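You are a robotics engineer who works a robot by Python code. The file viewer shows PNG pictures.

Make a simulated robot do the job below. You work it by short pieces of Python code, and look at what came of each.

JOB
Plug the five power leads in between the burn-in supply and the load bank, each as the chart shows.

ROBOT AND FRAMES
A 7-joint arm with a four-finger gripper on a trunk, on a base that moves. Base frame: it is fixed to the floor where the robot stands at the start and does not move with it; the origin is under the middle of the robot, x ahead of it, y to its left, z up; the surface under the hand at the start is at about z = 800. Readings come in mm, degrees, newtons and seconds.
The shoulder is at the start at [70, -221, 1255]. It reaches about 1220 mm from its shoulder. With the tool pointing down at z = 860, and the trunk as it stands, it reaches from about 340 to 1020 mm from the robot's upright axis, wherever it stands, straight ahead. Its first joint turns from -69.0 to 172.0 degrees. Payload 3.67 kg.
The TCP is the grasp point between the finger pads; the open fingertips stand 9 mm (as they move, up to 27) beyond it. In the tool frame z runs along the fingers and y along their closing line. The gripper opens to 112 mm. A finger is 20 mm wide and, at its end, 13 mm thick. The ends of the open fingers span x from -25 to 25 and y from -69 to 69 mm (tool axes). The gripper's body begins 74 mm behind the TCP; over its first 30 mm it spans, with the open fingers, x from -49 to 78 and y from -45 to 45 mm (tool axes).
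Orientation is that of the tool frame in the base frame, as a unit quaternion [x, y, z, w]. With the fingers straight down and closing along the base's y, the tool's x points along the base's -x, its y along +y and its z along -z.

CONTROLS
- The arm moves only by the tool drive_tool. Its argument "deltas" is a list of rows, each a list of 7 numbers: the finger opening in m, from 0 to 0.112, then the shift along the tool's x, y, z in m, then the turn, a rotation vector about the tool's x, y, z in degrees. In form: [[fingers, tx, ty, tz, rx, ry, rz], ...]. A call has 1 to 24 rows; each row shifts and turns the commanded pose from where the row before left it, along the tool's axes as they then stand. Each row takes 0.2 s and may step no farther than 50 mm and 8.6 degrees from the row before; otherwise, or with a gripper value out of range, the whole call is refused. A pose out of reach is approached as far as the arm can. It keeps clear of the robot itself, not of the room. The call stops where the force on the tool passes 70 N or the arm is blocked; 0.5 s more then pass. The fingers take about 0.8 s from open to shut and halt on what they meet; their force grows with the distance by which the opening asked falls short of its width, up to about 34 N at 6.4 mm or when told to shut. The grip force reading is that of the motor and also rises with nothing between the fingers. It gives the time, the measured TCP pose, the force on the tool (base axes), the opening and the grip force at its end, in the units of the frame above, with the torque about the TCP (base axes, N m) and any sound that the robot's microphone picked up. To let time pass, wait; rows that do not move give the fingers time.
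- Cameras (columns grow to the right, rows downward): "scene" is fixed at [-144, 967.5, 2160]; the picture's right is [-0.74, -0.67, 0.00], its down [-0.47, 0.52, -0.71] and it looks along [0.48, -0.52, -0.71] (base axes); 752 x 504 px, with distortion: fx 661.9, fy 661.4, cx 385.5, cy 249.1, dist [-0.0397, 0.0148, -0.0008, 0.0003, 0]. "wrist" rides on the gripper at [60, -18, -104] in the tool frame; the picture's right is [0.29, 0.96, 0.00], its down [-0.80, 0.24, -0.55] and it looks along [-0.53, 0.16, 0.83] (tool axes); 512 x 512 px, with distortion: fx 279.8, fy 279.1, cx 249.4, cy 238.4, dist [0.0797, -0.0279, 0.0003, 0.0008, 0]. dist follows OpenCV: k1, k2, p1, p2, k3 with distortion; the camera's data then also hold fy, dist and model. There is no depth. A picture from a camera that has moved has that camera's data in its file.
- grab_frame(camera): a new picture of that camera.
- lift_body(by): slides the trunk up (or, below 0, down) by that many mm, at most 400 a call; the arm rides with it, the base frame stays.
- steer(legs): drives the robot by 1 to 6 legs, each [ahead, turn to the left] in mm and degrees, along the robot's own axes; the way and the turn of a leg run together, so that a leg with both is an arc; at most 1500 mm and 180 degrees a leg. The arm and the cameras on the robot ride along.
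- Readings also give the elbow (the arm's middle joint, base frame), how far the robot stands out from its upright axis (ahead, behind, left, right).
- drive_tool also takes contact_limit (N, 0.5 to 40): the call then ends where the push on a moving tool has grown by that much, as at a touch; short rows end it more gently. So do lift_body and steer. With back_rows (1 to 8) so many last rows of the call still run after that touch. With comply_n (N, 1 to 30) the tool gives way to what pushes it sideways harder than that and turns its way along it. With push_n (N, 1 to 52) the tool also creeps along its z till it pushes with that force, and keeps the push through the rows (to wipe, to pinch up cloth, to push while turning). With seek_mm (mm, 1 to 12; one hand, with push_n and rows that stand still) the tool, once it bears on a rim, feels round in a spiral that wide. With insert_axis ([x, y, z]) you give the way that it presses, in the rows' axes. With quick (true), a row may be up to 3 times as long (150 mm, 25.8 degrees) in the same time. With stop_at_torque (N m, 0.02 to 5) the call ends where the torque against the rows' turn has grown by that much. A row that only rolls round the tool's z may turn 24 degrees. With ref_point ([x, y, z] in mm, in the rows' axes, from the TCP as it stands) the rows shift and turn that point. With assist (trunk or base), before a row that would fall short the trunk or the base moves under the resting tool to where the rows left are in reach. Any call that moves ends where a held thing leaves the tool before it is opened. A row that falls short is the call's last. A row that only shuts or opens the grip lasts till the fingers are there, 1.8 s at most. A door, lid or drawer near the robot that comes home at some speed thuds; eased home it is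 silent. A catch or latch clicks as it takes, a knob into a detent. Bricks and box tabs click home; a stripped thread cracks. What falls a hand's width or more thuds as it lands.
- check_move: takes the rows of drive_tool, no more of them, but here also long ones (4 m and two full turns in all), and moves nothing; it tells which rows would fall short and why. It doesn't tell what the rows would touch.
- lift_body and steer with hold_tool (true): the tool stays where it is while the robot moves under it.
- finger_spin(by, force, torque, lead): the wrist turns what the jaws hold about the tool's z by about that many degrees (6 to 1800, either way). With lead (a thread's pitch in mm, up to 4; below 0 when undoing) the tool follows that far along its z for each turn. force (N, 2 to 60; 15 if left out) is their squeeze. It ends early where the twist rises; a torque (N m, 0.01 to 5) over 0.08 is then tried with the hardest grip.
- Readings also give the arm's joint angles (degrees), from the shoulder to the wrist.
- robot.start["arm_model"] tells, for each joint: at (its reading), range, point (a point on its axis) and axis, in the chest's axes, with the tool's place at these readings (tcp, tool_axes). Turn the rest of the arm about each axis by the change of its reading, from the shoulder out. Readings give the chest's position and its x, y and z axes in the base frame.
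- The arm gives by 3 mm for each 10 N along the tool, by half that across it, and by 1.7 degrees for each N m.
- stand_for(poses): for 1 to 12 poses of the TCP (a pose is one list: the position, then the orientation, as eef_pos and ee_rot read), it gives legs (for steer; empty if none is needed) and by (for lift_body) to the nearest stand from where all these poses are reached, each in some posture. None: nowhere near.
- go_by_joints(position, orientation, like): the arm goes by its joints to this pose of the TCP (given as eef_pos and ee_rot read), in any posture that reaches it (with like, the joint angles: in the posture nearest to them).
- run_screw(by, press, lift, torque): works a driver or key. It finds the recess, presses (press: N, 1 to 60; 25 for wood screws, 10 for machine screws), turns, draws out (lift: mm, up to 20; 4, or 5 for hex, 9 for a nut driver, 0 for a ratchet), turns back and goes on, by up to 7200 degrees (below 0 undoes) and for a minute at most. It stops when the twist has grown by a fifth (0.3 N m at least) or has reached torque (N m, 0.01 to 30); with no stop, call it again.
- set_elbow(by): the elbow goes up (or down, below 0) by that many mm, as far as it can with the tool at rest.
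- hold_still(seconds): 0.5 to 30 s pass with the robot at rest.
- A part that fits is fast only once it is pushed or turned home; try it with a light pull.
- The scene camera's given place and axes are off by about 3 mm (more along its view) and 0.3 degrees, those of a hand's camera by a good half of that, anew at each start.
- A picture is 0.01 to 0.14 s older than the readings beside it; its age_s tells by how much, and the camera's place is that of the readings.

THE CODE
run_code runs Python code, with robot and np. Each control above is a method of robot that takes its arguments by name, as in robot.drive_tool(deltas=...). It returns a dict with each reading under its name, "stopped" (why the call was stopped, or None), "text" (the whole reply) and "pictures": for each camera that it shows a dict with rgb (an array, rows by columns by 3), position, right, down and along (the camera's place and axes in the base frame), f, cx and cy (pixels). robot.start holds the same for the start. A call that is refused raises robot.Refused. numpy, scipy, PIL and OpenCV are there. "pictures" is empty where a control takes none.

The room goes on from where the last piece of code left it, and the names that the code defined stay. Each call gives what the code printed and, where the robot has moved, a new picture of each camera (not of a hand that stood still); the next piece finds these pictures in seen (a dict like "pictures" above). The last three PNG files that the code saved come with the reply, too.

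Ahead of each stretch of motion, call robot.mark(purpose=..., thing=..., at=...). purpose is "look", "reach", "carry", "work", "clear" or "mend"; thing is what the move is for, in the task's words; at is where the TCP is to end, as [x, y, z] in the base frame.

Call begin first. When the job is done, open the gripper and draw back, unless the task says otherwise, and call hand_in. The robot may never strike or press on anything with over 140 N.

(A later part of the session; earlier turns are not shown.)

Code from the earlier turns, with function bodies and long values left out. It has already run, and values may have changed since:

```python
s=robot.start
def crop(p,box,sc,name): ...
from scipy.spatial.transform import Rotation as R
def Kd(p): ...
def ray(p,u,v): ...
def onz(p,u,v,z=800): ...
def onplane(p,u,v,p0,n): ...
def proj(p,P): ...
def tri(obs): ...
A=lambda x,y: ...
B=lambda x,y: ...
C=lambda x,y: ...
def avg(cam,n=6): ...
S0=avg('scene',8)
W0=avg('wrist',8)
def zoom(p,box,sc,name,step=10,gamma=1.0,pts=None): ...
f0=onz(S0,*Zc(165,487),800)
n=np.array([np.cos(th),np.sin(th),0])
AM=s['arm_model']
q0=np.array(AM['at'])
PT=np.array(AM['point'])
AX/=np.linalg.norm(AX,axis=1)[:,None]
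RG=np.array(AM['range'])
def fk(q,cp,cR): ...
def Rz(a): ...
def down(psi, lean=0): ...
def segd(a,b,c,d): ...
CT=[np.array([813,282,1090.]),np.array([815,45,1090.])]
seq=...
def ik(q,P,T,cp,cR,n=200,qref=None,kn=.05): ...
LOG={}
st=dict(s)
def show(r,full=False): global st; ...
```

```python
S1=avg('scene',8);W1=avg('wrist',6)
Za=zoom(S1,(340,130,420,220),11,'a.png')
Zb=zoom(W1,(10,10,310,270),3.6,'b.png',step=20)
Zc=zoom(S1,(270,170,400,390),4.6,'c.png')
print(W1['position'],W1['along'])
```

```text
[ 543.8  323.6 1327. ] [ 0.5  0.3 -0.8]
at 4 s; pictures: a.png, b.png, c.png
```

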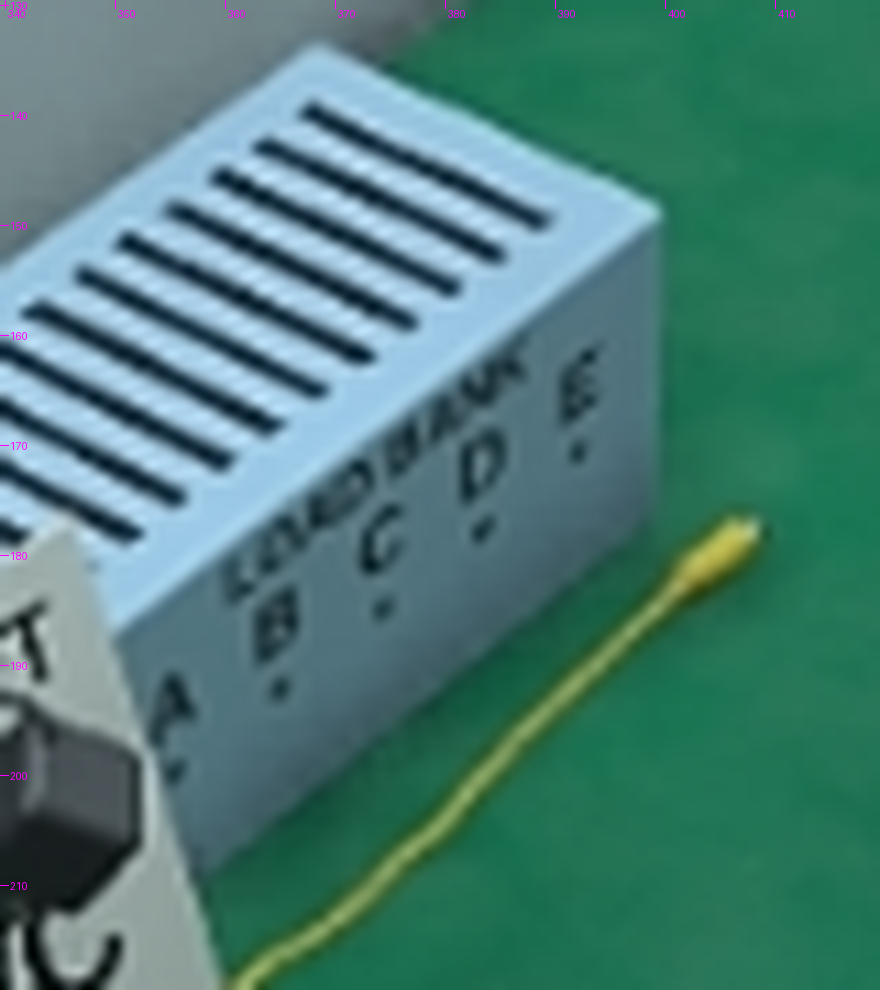

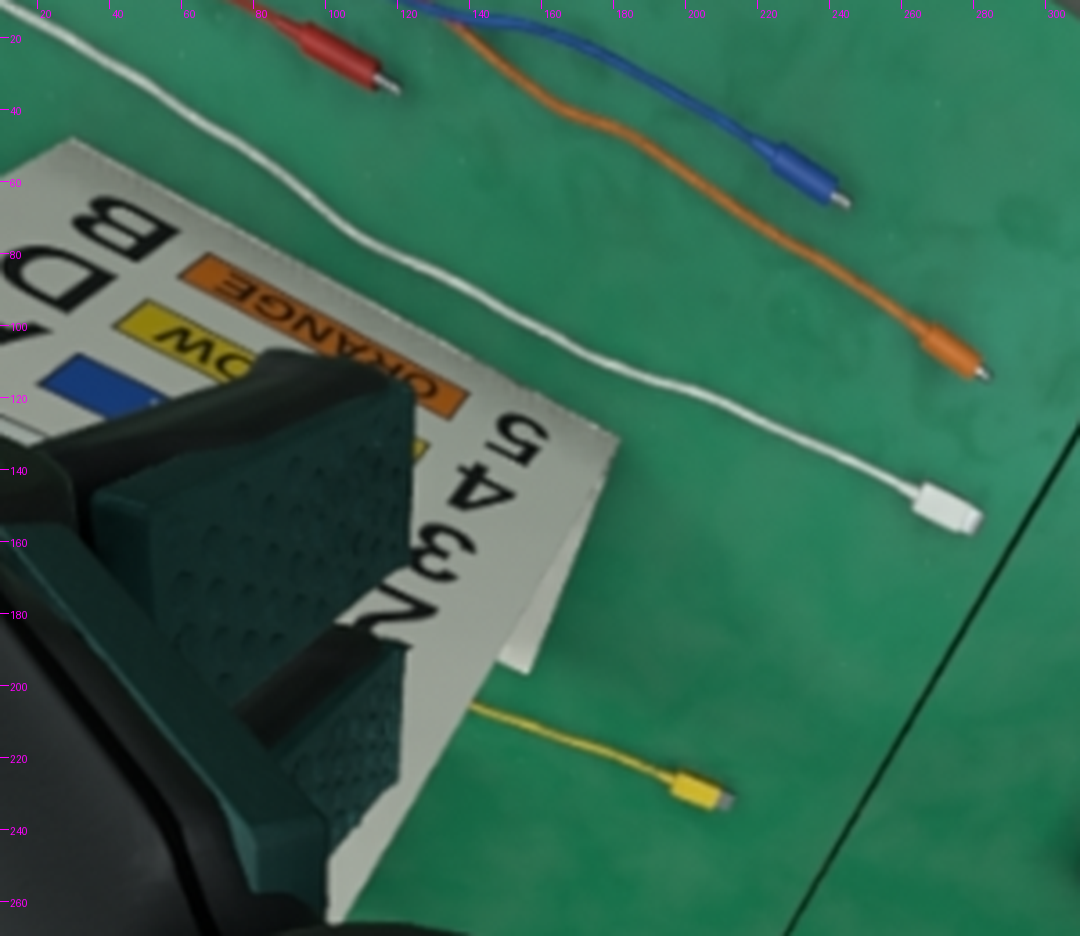

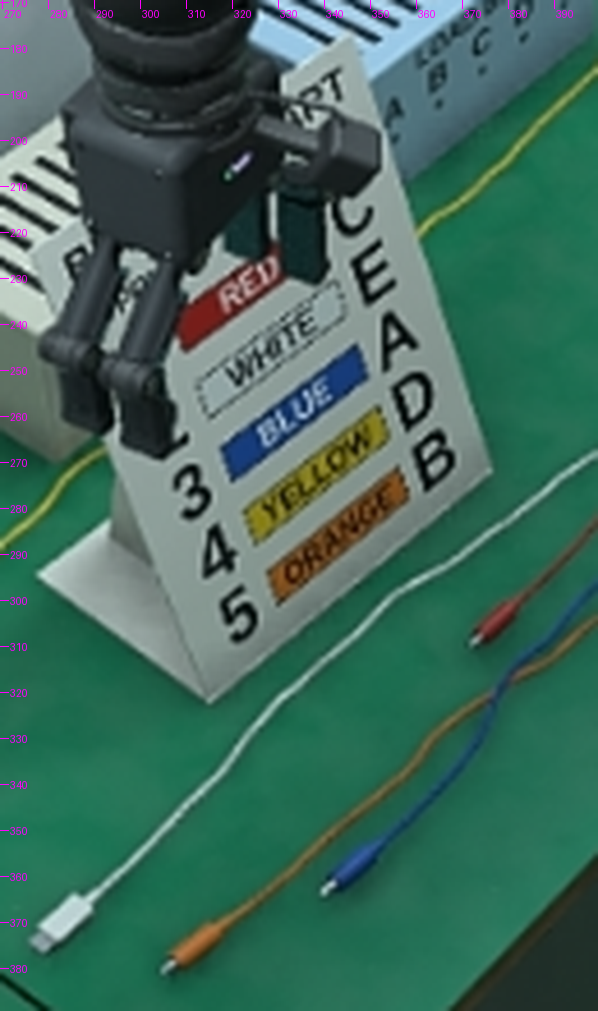

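```python
np.set_printoptions(precision=2,suppress=True,linewidth=170)
pairs=[('wu',(66,920),(941,507),(1003,557),805),('ob',(198,945),(951,350),(995,452),806),('bb',(356,868),(805,174),(853,365),806),('rb',(497,618),(341,56),(485,376),806),('cFL',(210,704),(621,437),(722,560),801),('cFR',(493,470),(73,137),None,801),('cBL',(37,575),(529,674),None,803)]
for nme,a,b,c,z in pairs:
    print(nme,onz(S1,*Zc(*a),z),onz(W1,*Zb(*b),z),onz(W0,*C(*c),z) if c else '',tri([(S1,*Zc(*a)),(W1,*Zb(*b))]),tri([(W0,*C(*c)),(W1,*Zb(*b))]) if c else '')
print('yu',onz(S1,*A(97,968),805),onz(W1,*Zb(696,791),805),onz(W0,*C(817,782),805))
print('yb',onz(S1,*Za(683,575),806),onz(S1,*Za(745,532),806))
c0=onz(S1,*Zc(493,470),801);c1=onz(S1,*Zc(210,704),801);e=(c1-c0)/np.linalg.norm(c1-c0)
print('top R',onplane(S1,*Zc(352,35),c0,e),'top L',onplane(S0,*A(287,520),c1,e))
for k,q in zip('ABCDE',[(174,771),(280,688),(383,608),(483,529),(578,452)]): print(k,onplane(S1,*Za(*q),f0,n))
print(onz(S1,*Za(655,528)))
```

```text
wu [670.79 440.33 805.  ] [655.81 433.56 805.  ] [655.45 435.62 805.  ] (array([662.23, 437.75, 806.57]), [7.8, 7.8]) (array([654.69, 433.67, 807.4 ]), [0.86, 0.86])
ob [606.51 404.21 806.  ] [592.64 398.66 806.  ] [592.9  399.94 806.  ] (array([597.61, 402.46, 811.26]), [7.02, 7.02]) (array([592.17, 398.57, 808.38]), [0.36, 0.36])
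bb [579.45 312.42 806.  ] [567.31 308.14 806.  ] [567.76 308.94 806.  ] (array([570.79, 312.58, 814.91]), [5.7, 5.7]) (array([567.11, 308.31, 808.13]), [0.15, 0.15])
rb [642.96 131.05 806.  ] [627.56 130.26 806.  ] [627.7  130.84 806.  ] (array([624.83, 144.71, 834.67]), [4.12, 4.12]) (array([627.28, 130.86, 807.08]), [0.21, 0.21])
cFL [723.36 284.84 801.  ] [707.22 279.31 801.  ] [707.71 278.67 801.  ] (array([711.44, 284.62, 808.6 ]), [7.91, 7.91]) (array([707.48, 278.98, 800.94]), [0.39, 0.39])
cFR [727.86  42.65 801.  ] [712.33  40.01 801.  ]  (array([699.67,  67.41, 843.94]), [4.08, 4.08]) 
cBL [868.45 287.55 803.  ] [851.5  282.92 803.  ]  (array([862.65, 284.71, 798.56]), [7.75, 7.75]) 
yu [892.94 400.94 805.  ] [874.43 396.13 805.  ] [873.27 395.88 805.  ]
yb [ 934.47 -299.38  806.  ] [ 934.11 -326.73  806.  ]
top R [ 830.08   44.55 1086.02] top L [ 820.61  286.64 1094.53]
A [ 950.49 -103.33  846.  ]
B [ 953.62 -149.16  845.56]
C [ 956.73 -194.82  844.89]
D [ 959.83 -240.29  844.72]
E [ 962.85 -284.52  845.27]
[ 959.89 -315.96  800.  ]
at 4 s; pictures: none, as the robot has not moved
```

```python
from scipy.interpolate import PchipInterpolator
from scipy.spatial.transform import Slerp
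def cur(): return np.array(st['eef_pos'],float),R.from_quat(st['ee_rot']).as_matrix()
GR=[112.]
def plan(wps,vmax=45,wmax=8.0,start=None,ramp=2):
    # wps: (pos,rot or None,opening or None)
    P0,T0=start or cur();Ps=[P0];Ts=[T0];Gs=[GR[0]]
    for w in wps:
        Ps.append(np.array(w[0],float));Ts.append(Ts[-1] if len(w)<2 or w[1] is None else w[1]);Gs.append(Gs[-1] if len(w)<3 or w[2] is None else w[2])
    Ps=np.array(Ps);Rs=R.from_matrix(np.array(Ts))
    d=[max(np.linalg.norm(Ps[i+1]-Ps[i])/vmax,np.degrees((Rs[i].inv()*Rs[i+1]).magnitude())/wmax,1e-3)**.75 for i in range(len(Ps)-1)]
    u=np.r_[0,np.cumsum(d)];fp=PchipInterpolator(u,Ps)
    ang=np.r_[0,np.cumsum([(Rs[i].inv()*Rs[i+1]).magnitude()+1e-7 for i in range(len(Ps)-1)])]
    fa=PchipInterpolator(u,ang);sl=Slerp(ang,Rs);fr=lambda x:sl(np.clip(fa(x),0,ang[-1]))
    uu=np.linspace(0,u[-1],600);pp=fp(uu);aa=np.degrees(fa(uu))
    c=np.r_[0,np.cumsum(((np.linalg.norm(np.diff(pp,axis=0),axis=1)/vmax)**4+(np.diff(aa)/wmax)**4)**.25+1e-12)]
    N=1
    while True:
        k=np.arange(N);v=np.minimum(1,np.minimum(k+1,N-k)/(ramp+1))
        if v.sum()>=c[-1]:break
        N+=1
    us=np.interp(np.cumsum(v)/v.sum()*c[-1],c,uu)
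    return [(fp(x),fr(x).as_matrix(),float(np.interp(x,u,Gs))) for x in us]
def rows_of(path,start=None):
    P,T=start or cur();rows=[]
    for p,t,g in path:
        rows.append([g/1000]+list(T.T@(p-P)/1000)+list(np.degrees(R.from_matrix(T.T@t).as_rotvec())));P,T=p,t
    return [[float(x) for x in r] for r in rows]
def go(wps,vmax=45,wmax=8.0,ramp=2,dry=False,**kw):
    path=plan(wps,vmax,wmax,ramp=ramp);rows=rows_of(path)
    if dry:
        print(len(rows),'rows',robot.check_move(deltas=rows[:24])['text']);return path
    for i in range(0,len(rows),24):
        r=robot.drive_tool(deltas=rows[i:i+24],**kw);GR[0]=rows[min(i+23,len(rows)-1)][0]*1000;show(r)
        if r['stopped']:break
    P,T=cur();print('   n',len(rows),'err',P-path[-1][0],np.degrees(R.from_matrix(T@path[-1][1].T).as_rotvec()))
    return r
wp=[((750,0,1190),down(175),70),((830,-190,1000),down(150),24)]
pth=go(wp,dry=True)
r=go(wp)
```

```text
18 rows every row is in reach
t 8.3 pos [830.1, -188.5, 999.1] rot [0.259, 0.966, 0.002, 0.0] F [-0.9, 1.4, -0.2] T [0.01, -0.02, 0.01] w 22.7 gf 0.0 q [114.1, 63.6, 41.7, 121.5, 85.3, 61.8, -82.1] elbow [634.3, -567.7, 1448.5] stop None
    joints allow a turn about the tool's z of: [250.0, -90.0]
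   n 18 err [ 0.1  1.5 -0.9] [ 0.22 -0.06 -0.02]
at 8 s; pictures: scene, wrist
```

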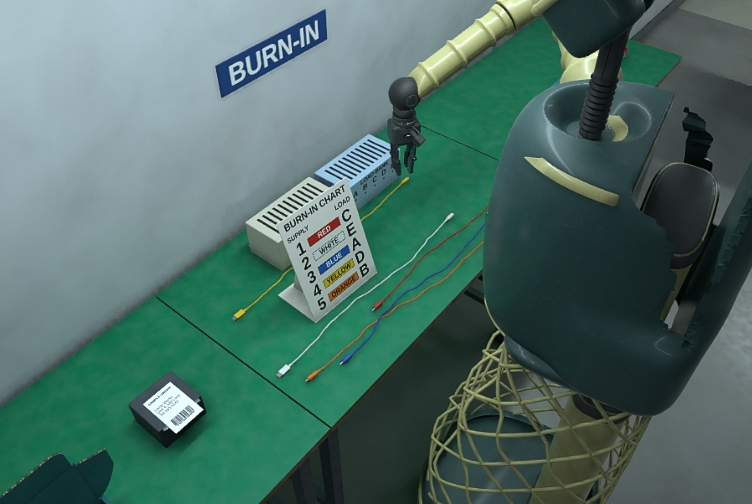

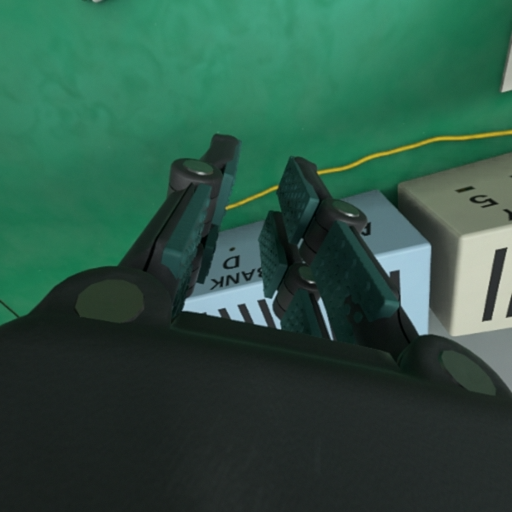

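```python
def snap(name,n=5,scene=False):
    p=avg('wrist',n);p['st']={k:v for k,v in st.items() if k not in('pictures',)};LOG[name]=p
    if scene: LOG[name+'_s']=avg('scene',n)
    return p
W2=snap('W2',6,True);S2=LOG['W2_s']
Za=zoom(S2,(370,70,440,200),8,'a.png',gamma=.7)
Zb=zoom(W2,(140,110,420,370),4,'b.png',step=20,gamma=.7)
Zc=zoom(W2,(350,130,512,345),5,'c.png')
```

```text
at 8 s; pictures: a.png, b.png, c.png
```

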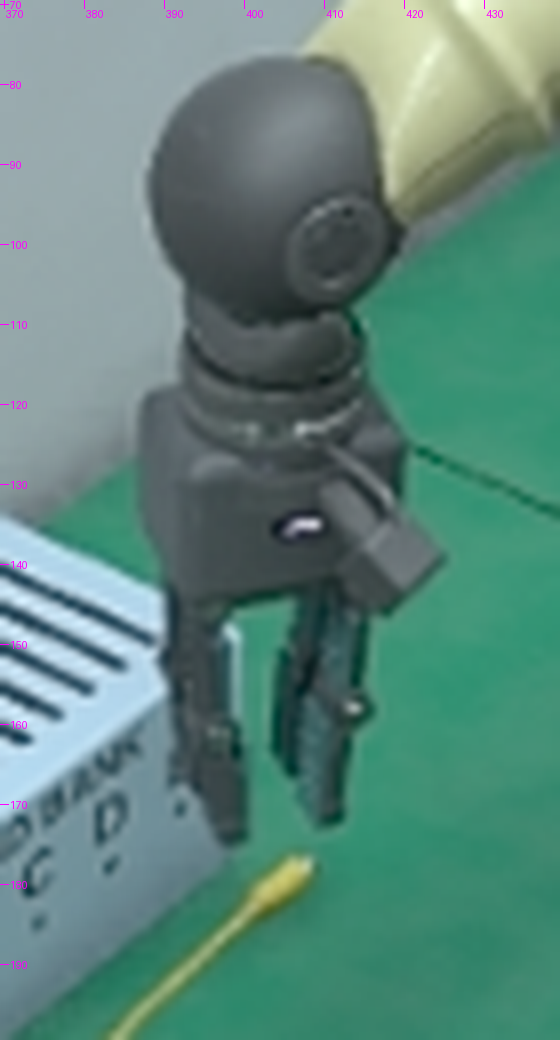

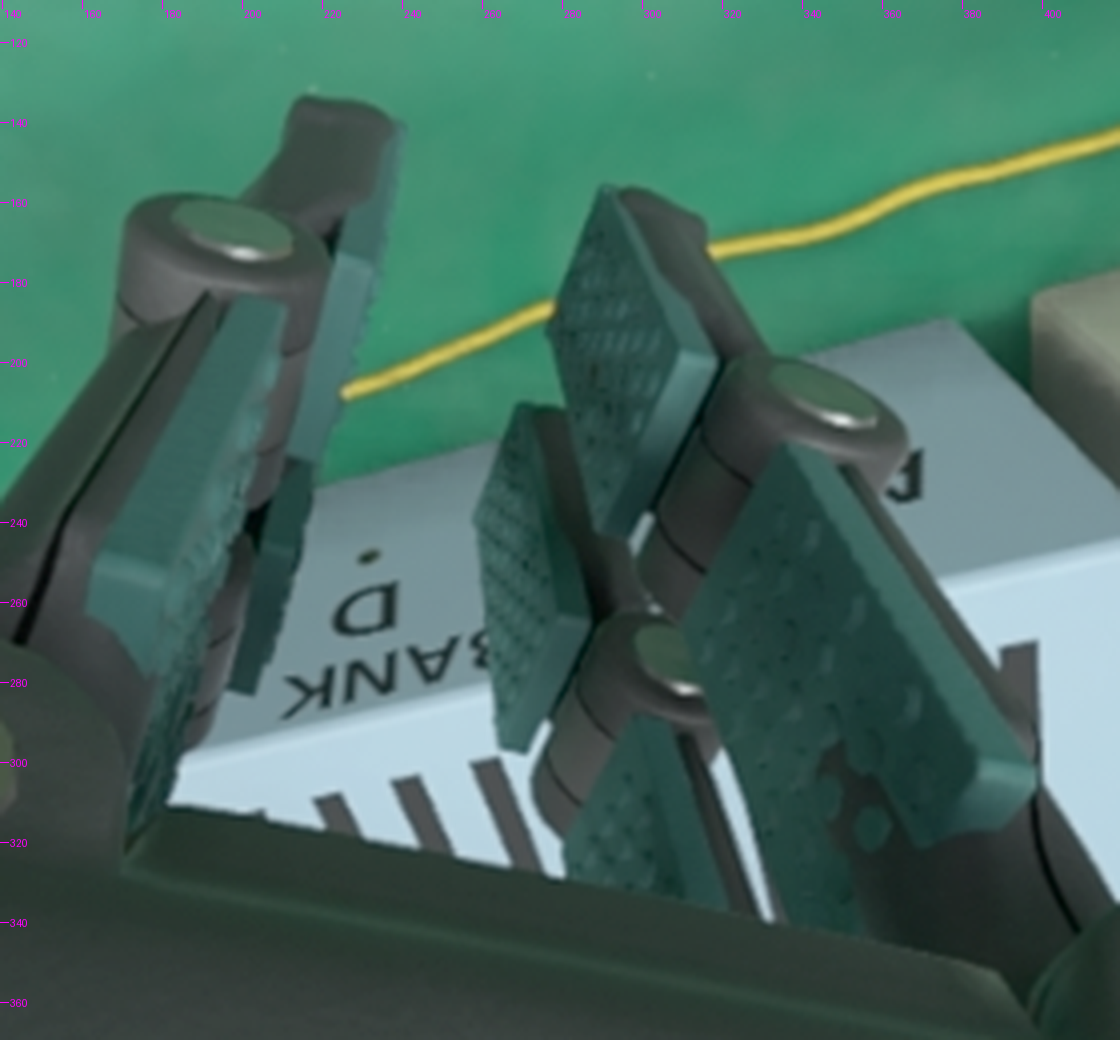

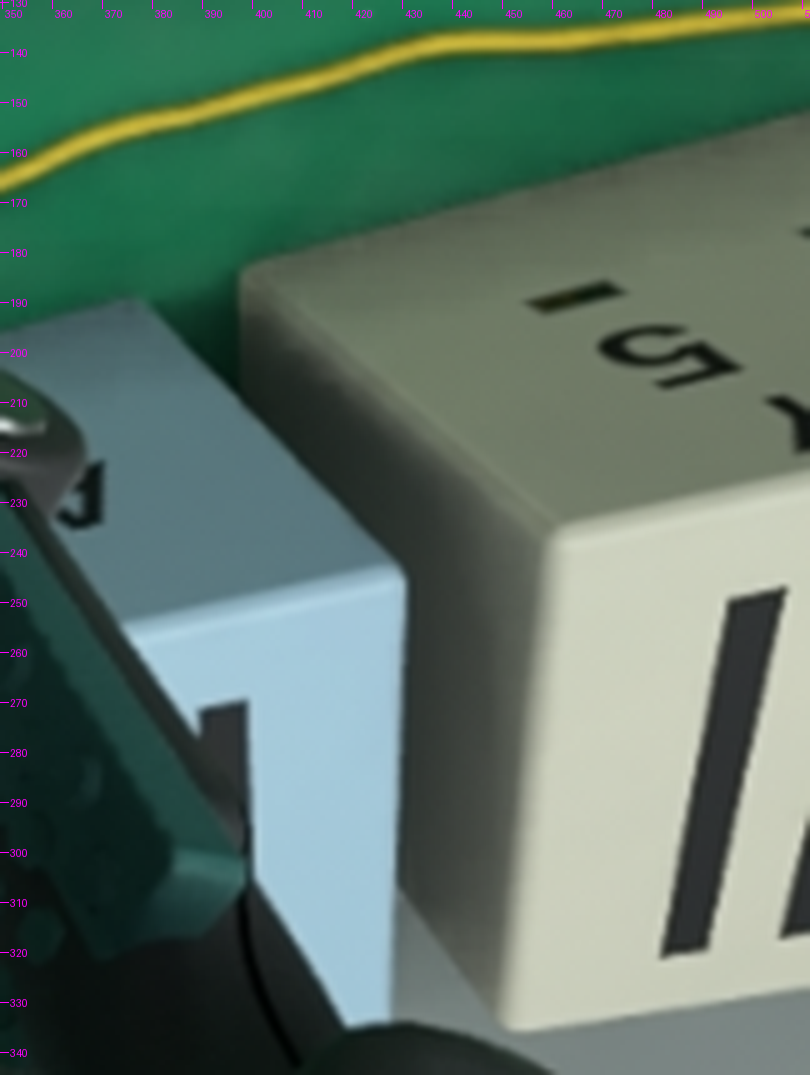

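```python
a=onz(W2,*Zc(247,268));b=onz(W2,*Zc(808,112));print('supply bottom',a,b,np.degrees(np.arctan2(a[0]-b[0],b[1]-a[1])))
for q in [(523,303),(606,281),(626,292),(543,315),(556,532),(808,472)]: print(onplane(W2,*Zc(*q),a,n))
a2=onz(W2,*Zb(315,488));b2=onz(W2,*Zc(140,298));print('load bottom',a2,b2,np.degrees(np.arctan2(a2[0]-b2[0],b2[1]-a2[1])))
print('D',onplane(W2,*Zb(369,556),a2,n),onplane(W2,*Zc(403,570),a2,n),onplane(W2,*Zb(182,757),a2,n))
print('chart BR',onz(W2,501,93,803))
def tcam(p):
    P=np.array(p['st']['eef_pos']);T=R.from_quat(p['st']['ee_rot']).as_matrix();q=dict(p)
    q['position']=T.T@(p['position']-P)
    for k in('right','down','along'):q[k]=T.T@p[k]
    return q
TC=tcam(W2);print(TC['position'],[TC[k].round(4).tolist() for k in('right','down','along')])
ex=np.array([1.,0,0]);ey=np.array([0,1.,0]);ez=np.array([0,0,1.])
for nme,q,x in [('tipL',(405,120),25),('tipLo',(295,98),25),('tipR',(603,185),25),('tipRo',(705,222),25),('padtopL',(378,262),25),('padtopR',(682,350),25),('knL',(232,226),26),('knLo',(128,220),25),('knR',(822,395),26),('knRo',(908,440),25),('tipR2',(548,322),5),('tipR3',(517,403),-5),('tipR4',(474,517),-25)]:
    print(nme,onplane(TC,*Zb(*q),ex*x,ex))
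print('base joints',onplane(TC,110,300,ex*26,ex),onplane(TC,468,372,ex*26,ex))
```

```text
supply bottom [930.18 -39.85 800.  ] [922.4   68.17 800.  ] 4.120963474488224
[928.    -7.96 842.5 ]
[927.03   6.33 842.32]
[927.02   6.47 847.75]
[927.99  -7.77 848.32]
[930.22 -40.45 909.63]
[927.84  -5.49 908.88]
load bottom [ 943.54 -257.19  800.  ] [931.87 -62.59 800.  ] 3.429200243919146
D [ 942.14 -236.75  846.08] [930.36 -63.95 912.14] [ 945.13 -280.59  909.99]
chart BR [859.21  42.62 803.  ]
[  59.63  -19.9  -103.82] [[0.2849, 0.9585, -0.0019], [-0.8005, 0.2368, -0.5506], [-0.5274, 0.1585, 0.8348]]
tipL [ 25.   -13.68  35.8 ]
tipLo [ 25.   -26.6   30.58]
tipR [25.   11.5  33.63]
tipRo [25.   24.34 30.59]
padtopL [ 25.  -14.9 -12. ]
padtopR [ 25.    12.94 -12.68]
knL [ 26.   -27.02 -15.89]
knLo [ 25.   -34.58 -18.17]
knR [ 26.    24.63 -16.85]
knRo [ 25.    32.42 -19.16]
tipR2 [ 5.   11.84 36.7 ]
tipR3 [-5.   10.49 30.89]
tipR4 [-25.    10.75  32.02]
base joints [ 26.   -30.27 -75.12] [ 26.    28.61 -75.09]
at 8 s; pictures: none, as the robot has not moved
```

```python
def fks(r,cp=None,cR=None):
    return fk(np.array(r['joint angles']),np.array(r['chest position']) if cp is None else cp,np.array(r['chest axes']).T if cR is None else cR)
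print(st['text'])
print(fks(s)[0],s['eef_pos'],W0['position'])
print(fks(st)[0],st['eef_pos'],W2['position'])
print(fk(np.array([119.3, 3.4, 73.9, 112.1, 113.8, 67.5, -80.3]),np.array([178.9, 19.5, 1368.7]),np.array([[0.9737, 0.2279, -0.0005], [-0.2279, 0.9737, 0.0003], [0.0005, -0.0002, 1.0]]).T)[0])
for i in range(3):
    g=robot.grab_frame(camera='wrist');print(g.keys(),g['pictures']['wrist']['position'],g['pictures']['wrist']['along'].tolist())
print(st['pictures'].keys(), seen['wrist']['position'])
print([m for m in dir(robot) if not m.startswith('_')])
```

```text
time: 8.3
eef_pos: [830.1, -188.5, 999.1]
ee_rot: [0.259, 0.966, 0.002, 0.0]
contact_force: [-0.9, 1.4, -0.2]
ft_torque: [0.01, -0.02, 0.01]
grip_width: 22.7
gripper_force: 0.0
joint angles: [114.1, 63.6, 41.7, 121.5, 85.3, 61.8, -82.1]
elbow: [634.3, -567.7, 1448.5]
joints allow a turn about the tool's z of: [250.0, -90.0]
trunk travel left (down, up): [-818.0, 22.0]
robot x, y, heading: [177.8, 19.5, 13.6]
stands out: [652.0, 280.0, 300.0, 773.0]
chest position: [179.0, 19.5, 1371.0]
chest axes: [[0.9737, 0.2279, -0.0004], [-0.2279, 0.9737, 0.0004], [0.0005, -0.0003, 1.0]]
[ 486.22  229.87 1108.24] [486.8, 231.6, 1108.1] [ 425.   210.9 1211.9]
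[ 830.15 -189.32 1000.16] [830.1, -188.5, 999.1] [ 768.4 -176.3 1102.9]
[ 599.66  355.65 1223.6 ]
dict_keys(['stopped', 'text', 'taken', 'pictures']) [ 768.4 -176.3 1102.9] [0.5368, -0.1234, -0.8347]
dict_keys(['stopped', 'text', 'taken', 'pictures']) [ 768.4 -176.3 1102.9] [0.5368, -0.1234, -0.8347]
dict_keys(['stopped', 'text', 'taken', 'pictures']) [ 768.4 -176.3 1102.9] [0.5368, -0.1234, -0.8347]
dict_keys([]) [ 768.4 -176.3 1102.9]
['Refused', 'start']
at 8 s; pictures: none, as the robot has not moved
```

```python
CO=np.array([60,-18,-104.])
_r=np.array([18,60,0.])/np.hypot(18,60);_h=np.array([-60,18,0.])/np.hypot(18,60);_s=.5535;_c=np.sqrt(1-_s**2)
CM=np.array([_r,_h*_c-ez*_s,_h*_s+ez*_c]).T
def pose_of(p):
    M=np.array([p['right'],p['down'],p['along']]).T
    T=R.from_matrix(M@CM.T).as_matrix();return np.array(p['position'])-T@CO,T
def cur(): return pose_of(robot.grab_frame(camera='wrist')['pictures']['wrist'])
TC=dict(W2);TC.update(position=CO,right=CM[:,0],down=CM[:,1],along=CM[:,2])
def Ry(a): return R.from_euler('y',a,degrees=True).as_matrix()
print(cur())
T=Ry(-12)@down(90);P=np.array([915,-314,806.])-T@np.array([-15.5,0,22+55])
r=go([(P,T,24)])
W3=snap('W3',5,True)
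Zb=zoom(W3,(160,110,400,350),4.5,'b.png',step=20,gamma=.8)
```

```text
(array([ 829.13, -190.2 ,  998.69]), array([[-0.86,  0.5 , -0.  ],
       [ 0.5 ,  0.86,  0.01],
       [ 0.  ,  0.  , -1.  ]]))
t 11.3 pos [900.0, -298.6, 883.1] rot [0.701, 0.705, 0.073, 0.077] F [0.4, -0.4, -0.4] T [0.03, -0.03, 0.01] w 22.7 gf 0.0 q [103.4, 69.0, 40.5, 111.1, 66.4, 48.2, -25.3] elbow [608.3, -593.8, 1386.4] stop None
    joints allow a turn about the tool's z of: [200.0, -350.0]
   n 10 err [-0.65 -1.75  2.66] [-0.4  -0.21  0.34]
at 11 s; pictures: scene, wrist, b.png
```

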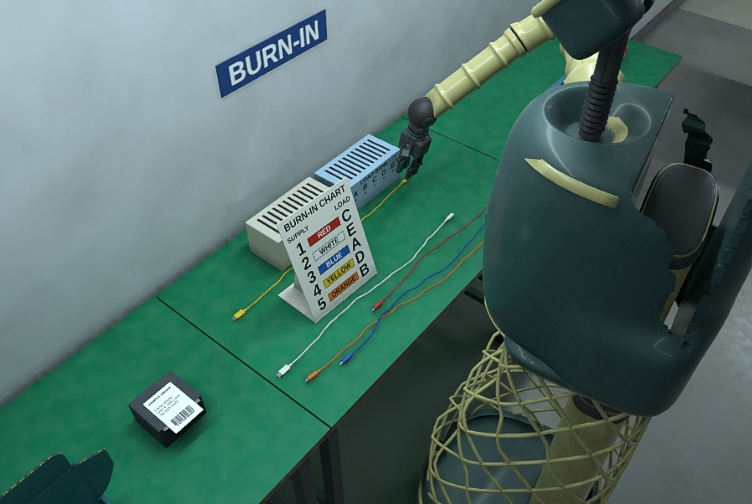

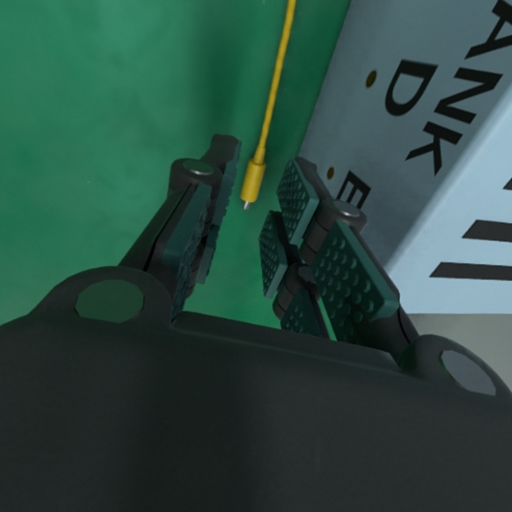

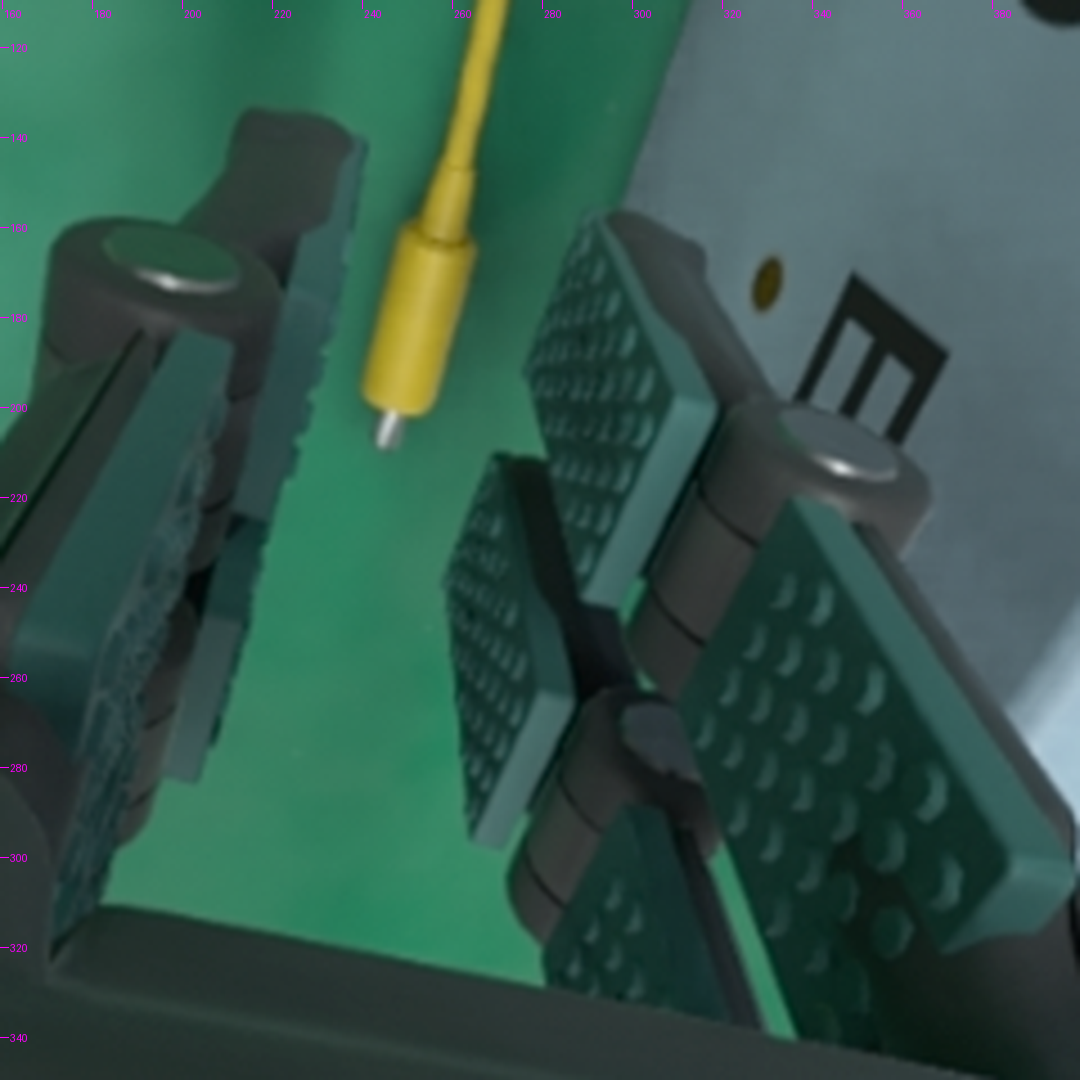

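```python
def blob(p,uv,rad=9,frac=.5):
    u,v=[int(round(x)) for x in uv];a=p['rgb'][max(v-rad,0):v+rad+1,max(u-rad,0):u+rad+1].astype(float)[:,:,2]
    from scipy import ndimage as ni
    bg=np.median(a);cu,cv=u-max(u-rad,0),v-max(v-rad,0)
    fg=a[cv-2:cv+3,cu-2:cu+3].min();w=np.clip((bg-a)/(bg-fg),0,1)
    lab,_=ni.label(w>frac);sub=a[cv-2:cv+3,cu-2:cu+3];k=np.unravel_index(sub.argmin(),sub.shape)
    m=ni.binary_dilation(lab==lab[cv-2+k[0],cu-2+k[1]],iterations=1);w=np.clip((w-.15)/.6,0,1)*m
    yy,xx=np.indices(a.shape);return (float((w*xx).sum()/w.sum()+max(u-rad,0)),float((w*yy).sum()/w.sum()+max(v-rad,0)))
D3=blob(W3,(371,78),14);E3=blob(W3,(330,172),10);D2=blob(W2,(232,249),6)
print(D3,E3,D2,tri([(W3,*D3),(W2,*D2)]))
a=onz(W3,*Zb(690,5));b=onz(W3,*Zb(622,200));c=onz(W3,351,1);print('bottom',a,b,c)
print(onplane(W3,*D3,a,n),onplane(W3,*E3,a,n))
print('hole',onplane(W3,*Zb(774,257),a,n),onplane(W3,*Zb(760,311),a,n))
for q in [(401,228),(476,247),(362,393),(433,408),(385,446),(373,440),(399,446),(459,165)]: print(onz(W3,*Zb(*q),805.7))
print(cur())
```

```text
(370.6782464846981, 78.5818858560794) (330.07219477769934, 172.73366266760763) (231.72788786853553, 248.78371193813436) (array([ 941.86, -236.13,  849.38]), [1.31, 1.31])
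bottom [ 946.85 -260.03  800.  ] [ 948.58 -288.13  800.  ] [ 943.51 -207.3   800.  ]
[ 945.21 -235.89  846.59] [ 948.31 -281.4   846.67]
hole [ 948.1  -278.29  845.56] [ 948.52 -284.56  847.45]
[ 913.91 -298.16  805.7 ]
[ 926.05 -298.42  805.7 ]
[ 915.83 -325.54  805.7 ]
[ 928.19 -325.92  805.7 ]
[ 922.4  -334.29  805.7 ]
[ 920.08 -333.55  805.7 ]
[ 924.73 -333.85  805.7 ]
[ 919.44 -287.39  805.7 ]
(array([ 898.34, -300.25,  883.98]), array([[-0.01,  0.98,  0.21],
       [ 1.  ,  0.01, -0.01],
       [-0.01,  0.21, -0.98]]))
at 11 s; pictures: none, as the robot has not moved
```

```python
T=Rz(4)@Ry(-12)@down(90)
front=np.array([922.0,-325.7,805.7])
tipc=front-n*1.0; 
def at(point,T,tp): return np.array(point,float)-T@np.array(tp,float)
Pa=at([tipc[0],tipc[1],805],T,[-29,0,27])
r=go([(Pa-T[:,2]*8,T,24)],vmax=20)
if not r['stopped']:
    r=go([(Pa+ez*-4,T,24)],vmax=2,ramp=0,contact_limit=2.5)
W4=snap('W4',5,True)
Zb=zoom(W4,(180,130,360,310),6,'b.png',step=20,gamma=.8)
P,T=cur();print(P+T@[0,0,27],P+T@[0,-24.3,27])
```

```text
t 12.6 pos [914.0, -294.9, 838.8] rot [0.679, 0.727, 0.073, 0.069] F [-0.5, 1.1, 0.2] T [-0.02, 0.01, -0.02] w 22.7 gf 0.1 q [99.1, 64.8, 39.6, 106.0, 67.3, 42.2, -28.2] elbow [639.3, -573.4, 1378.2] stop None
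    joints allow a turn about the tool's z of: [200.0, -350.0]
   n 5 err [ 1.1   0.75 -0.78] [ 0.13  0.44 -0.13]
t 14.3 pos [912.4, -295.2, 832.0] rot [0.679, 0.726, 0.078, 0.071] F [0.4, -0.8, 0.6] T [-0.01, -0.02, -0.03] w 22.7 gf 0.1 q [97.8, 64.9, 40.4, 105.7, 65.6, 41.6, -27.3] elbow [640.0, -572.7, 1373.9] stop stopped in row 6: the force on the tool changed by as much as was asked; the commanded pose now lies on the row's line, as far along as the tool got
    joints allow a turn about the tool's z of: [200.0, -350.0]
    stopped in row 6: the force on the tool changed by as much as was asked; the commanded pose now lies on the row's line, as far along as the tool got
   n 6 err [-1.42  0.13  4.09] [ 0.05 -0.31 -0.1 ]
[ 917.7  -296.7   805.12] [ 894.02 -298.31  799.94]
at 14 s; pictures: scene, wrist, b.png
```

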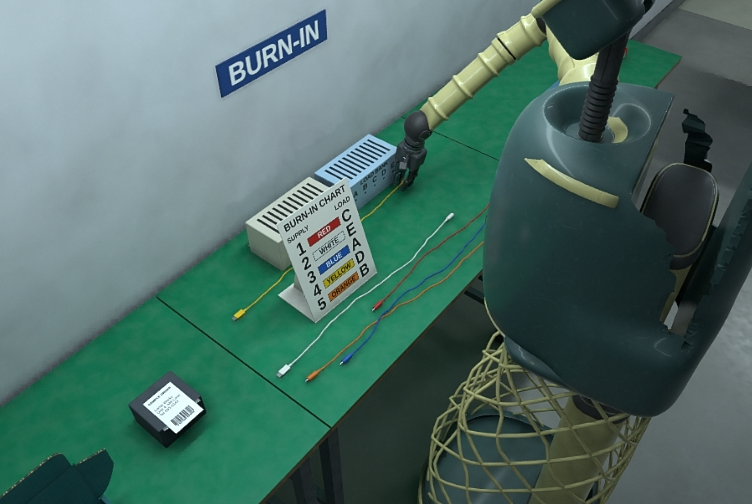

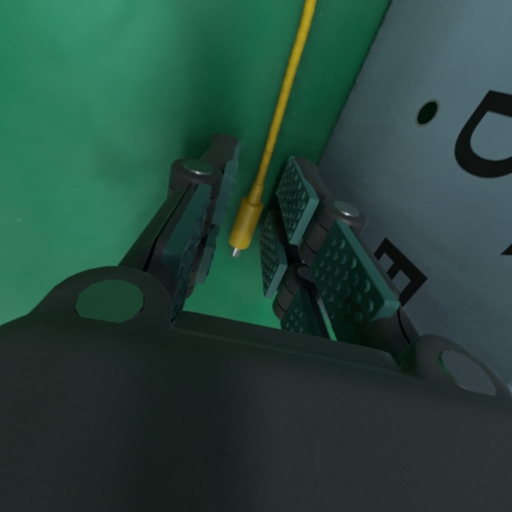

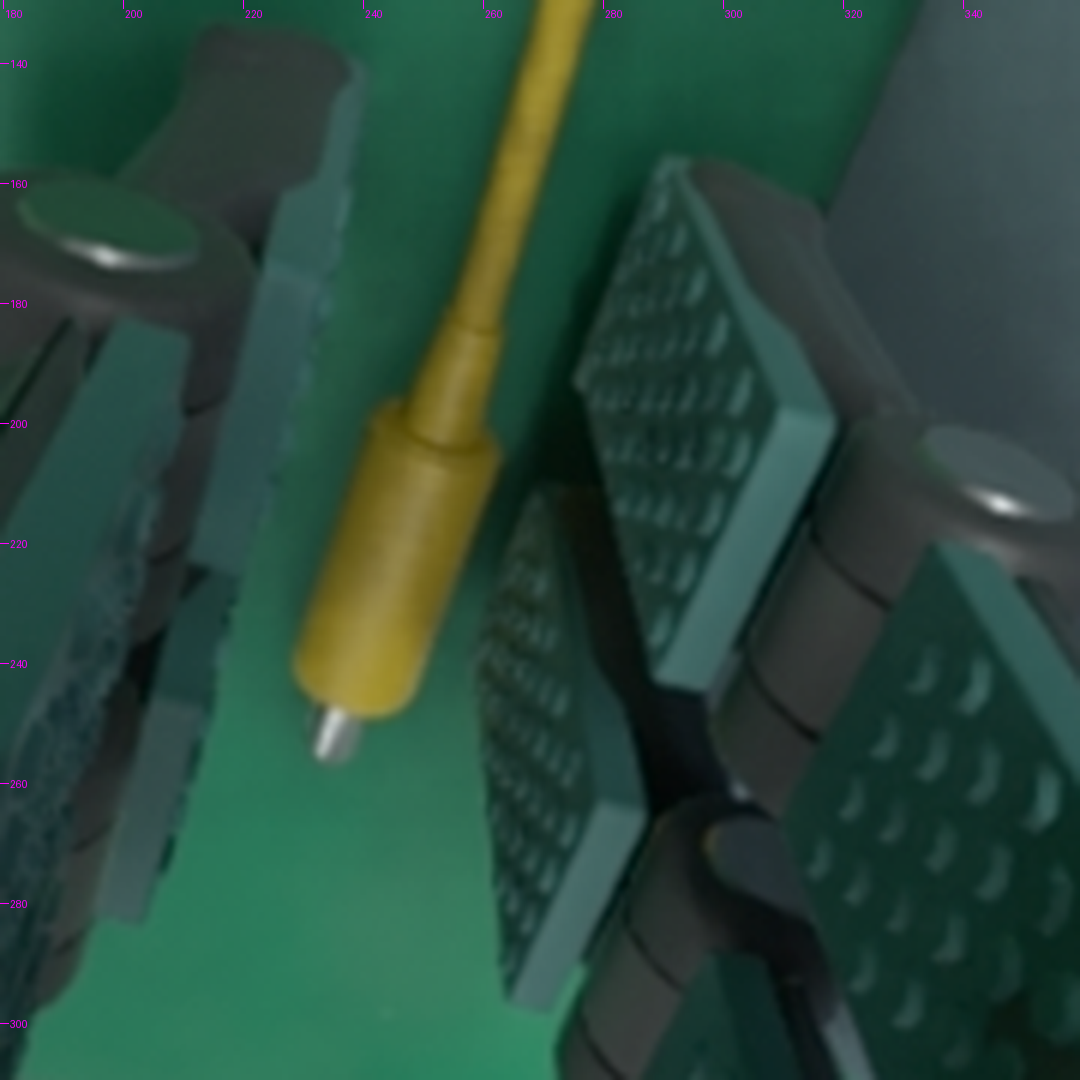

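```python
P,T=cur()
for q in [(372,420),(502,455),(294,660),(416,695),(333,755),(482,325)]:
    X=onz(W4,*Zb(*q),806);print(X,T.T@(X-P))
D4=blob(W4,(427,112),18);print(tri([(W3,*D3),(W4,*D4)]),onplane(W4,*D4,[945.2,-236,0],n),onz(W4,*Zb(828,210)),onz(W4,391,1))
for nme,uv in [('tipR',(290.3,155.7)),('tipR2',(276,192.5)),('tipR3',(268.5,210.3)),('tipR4',(258,239)),('tipL',(240.7,139.5))]:
    print(nme,onplane(TC,*uv,ez*27,ez))
```

```text
[ 913.49 -297.66  806.  ] [-0.68 -3.98 25.23]
[ 925.91 -298.03  806.  ] [-1.89  8.1  27.87]
[ 914.96 -323.2   806.  ] [-26.25  -4.25  25.16]
[ 927.89 -324.71  806.  ] [-28.64   8.25  27.89]
[ 922.37 -333.39  806.  ] [-36.93   2.31  26.58]
[ 919.44 -287.02  806.  ] [ 9.53  2.52 26.66]
(array([ 944.29, -235.67,  847.96]), [0.26, 0.26]) [ 945.16 -235.37  847.01] [ 947.6  -271.34  800.  ] [ 942.91 -206.35  800.  ]
tipR [26.57 11.93 27.  ]
tipR2 [ 7.22 11.87 27.  ]
tipR3 [-3.45 11.53 27.  ]
tipR4 [-22.39  11.77  27.  ]
tipL [ 26.98 -12.21  27.  ]
at 14 s; pictures: none, as the robot has not moved
```

```python
P,T=cur();tip0=P+T@[0,0,27]
T1=down(94);tip1=tip0-n*22;tip1[2]=801.3
Tm=Rz(4)@Ry(-6)@down(90);tipm=(tip0+tip1)/2+ez*.6
r=go([(at(tipm,Tm,[0,0,27]),Tm,24),(at(tip1,T1,[0,0,27]),T1,24)],vmax=5,wmax=2.5,ramp=1,contact_limit=12)
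def grip(w,k=1):
    r=robot.drive_tool(deltas=[[w/1000,0,0,0,0,0,0]]*k);GR[0]=w;return show(r)
W5=snap('W5',4)
Zb=zoom(W5,(180,130,360,310),6,'b.png',step=20,gamma=.8)
P,T=cur();print(P+T@[0,0,27])
```

```text
t 16.0 pos [897.5, -296.1, 827.2] rot [0.683, 0.731, 0.001, -0.002] F [-0.3, 0.1, 0.9] T [0.01, 0.04, -0.01] w 22.7 gf 0.0 q [98.3, 62.0, 39.9, 101.7, 84.5, 47.2, -40.7] elbow [656.9, -555.0, 1374.9] stop None
    joints allow a turn about the tool's z of: [210.0, -130.0]
   n 7 err [ 0.99  0.27 -0.6 ] [ 0.12 -0.06 -0.1 ]
[ 896.77 -297.86  800.7 ]
at 16 s; pictures: scene, wrist, b.png
```

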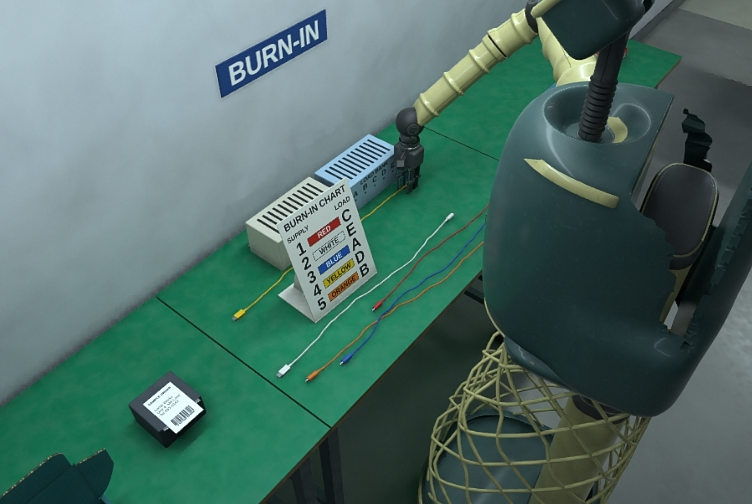

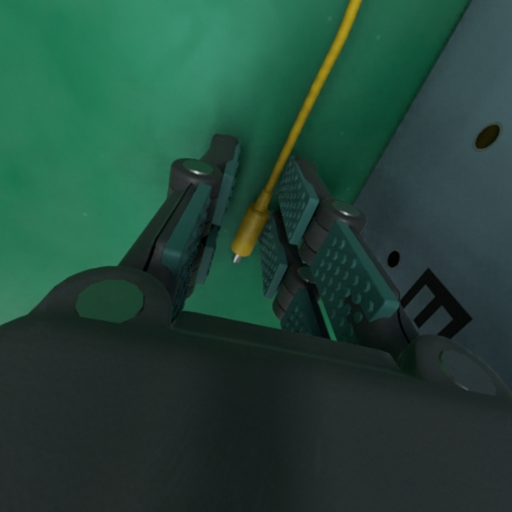

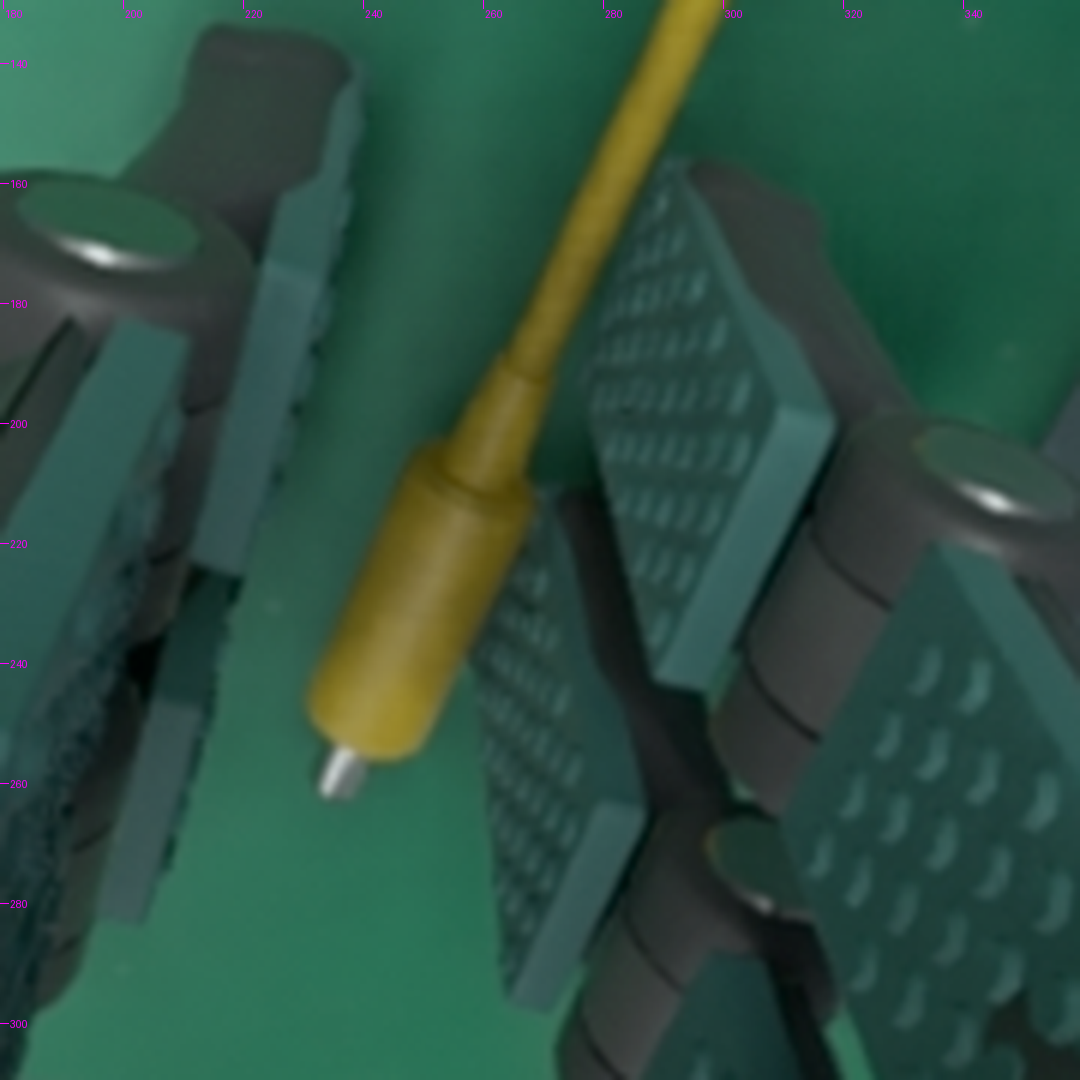

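```python
grip(0)
W6=snap('W6',4)
Zb=zoom(W6,(190,180,290,280),10,'b.png',step=10,gamma=.7)
P,T=cur();print(P+T@[0,0,27])
D5=blob(W5,(487,136),22);E5=blob(W5,(394,259),14)
print(tri([(W3,*D3),(W4,*D4),(W5,*D5)]),tri([(W3,*E3),(W5,*E5)]))
```

```text
t 16.6 pos [896.5, -296.3, 828.1] rot [0.683, 0.731, 0.0, -0.002] F [-0.5, 0.0, 0.6] T [0.04, 0.02, 0.01] w 12.2 gf 33.8 q [98.2, 62.0, 39.9, 101.7, 84.6, 47.2, -40.8] elbow [656.9, -555.0, 1374.9] stop None
    mean force: [0.21, -0.28, 1.06]
    joints allow a turn about the tool's z of: [210.0, -130.0]
[ 896.12 -297.78  800.22]
(array([ 944.28, -235.8 ,  847.99]), [0.13, 0.39, 0.26]) (array([ 947.11, -280.98,  848.29]), [0.13, 0.13])
at 17 s; pictures: scene, wrist, b.png
```

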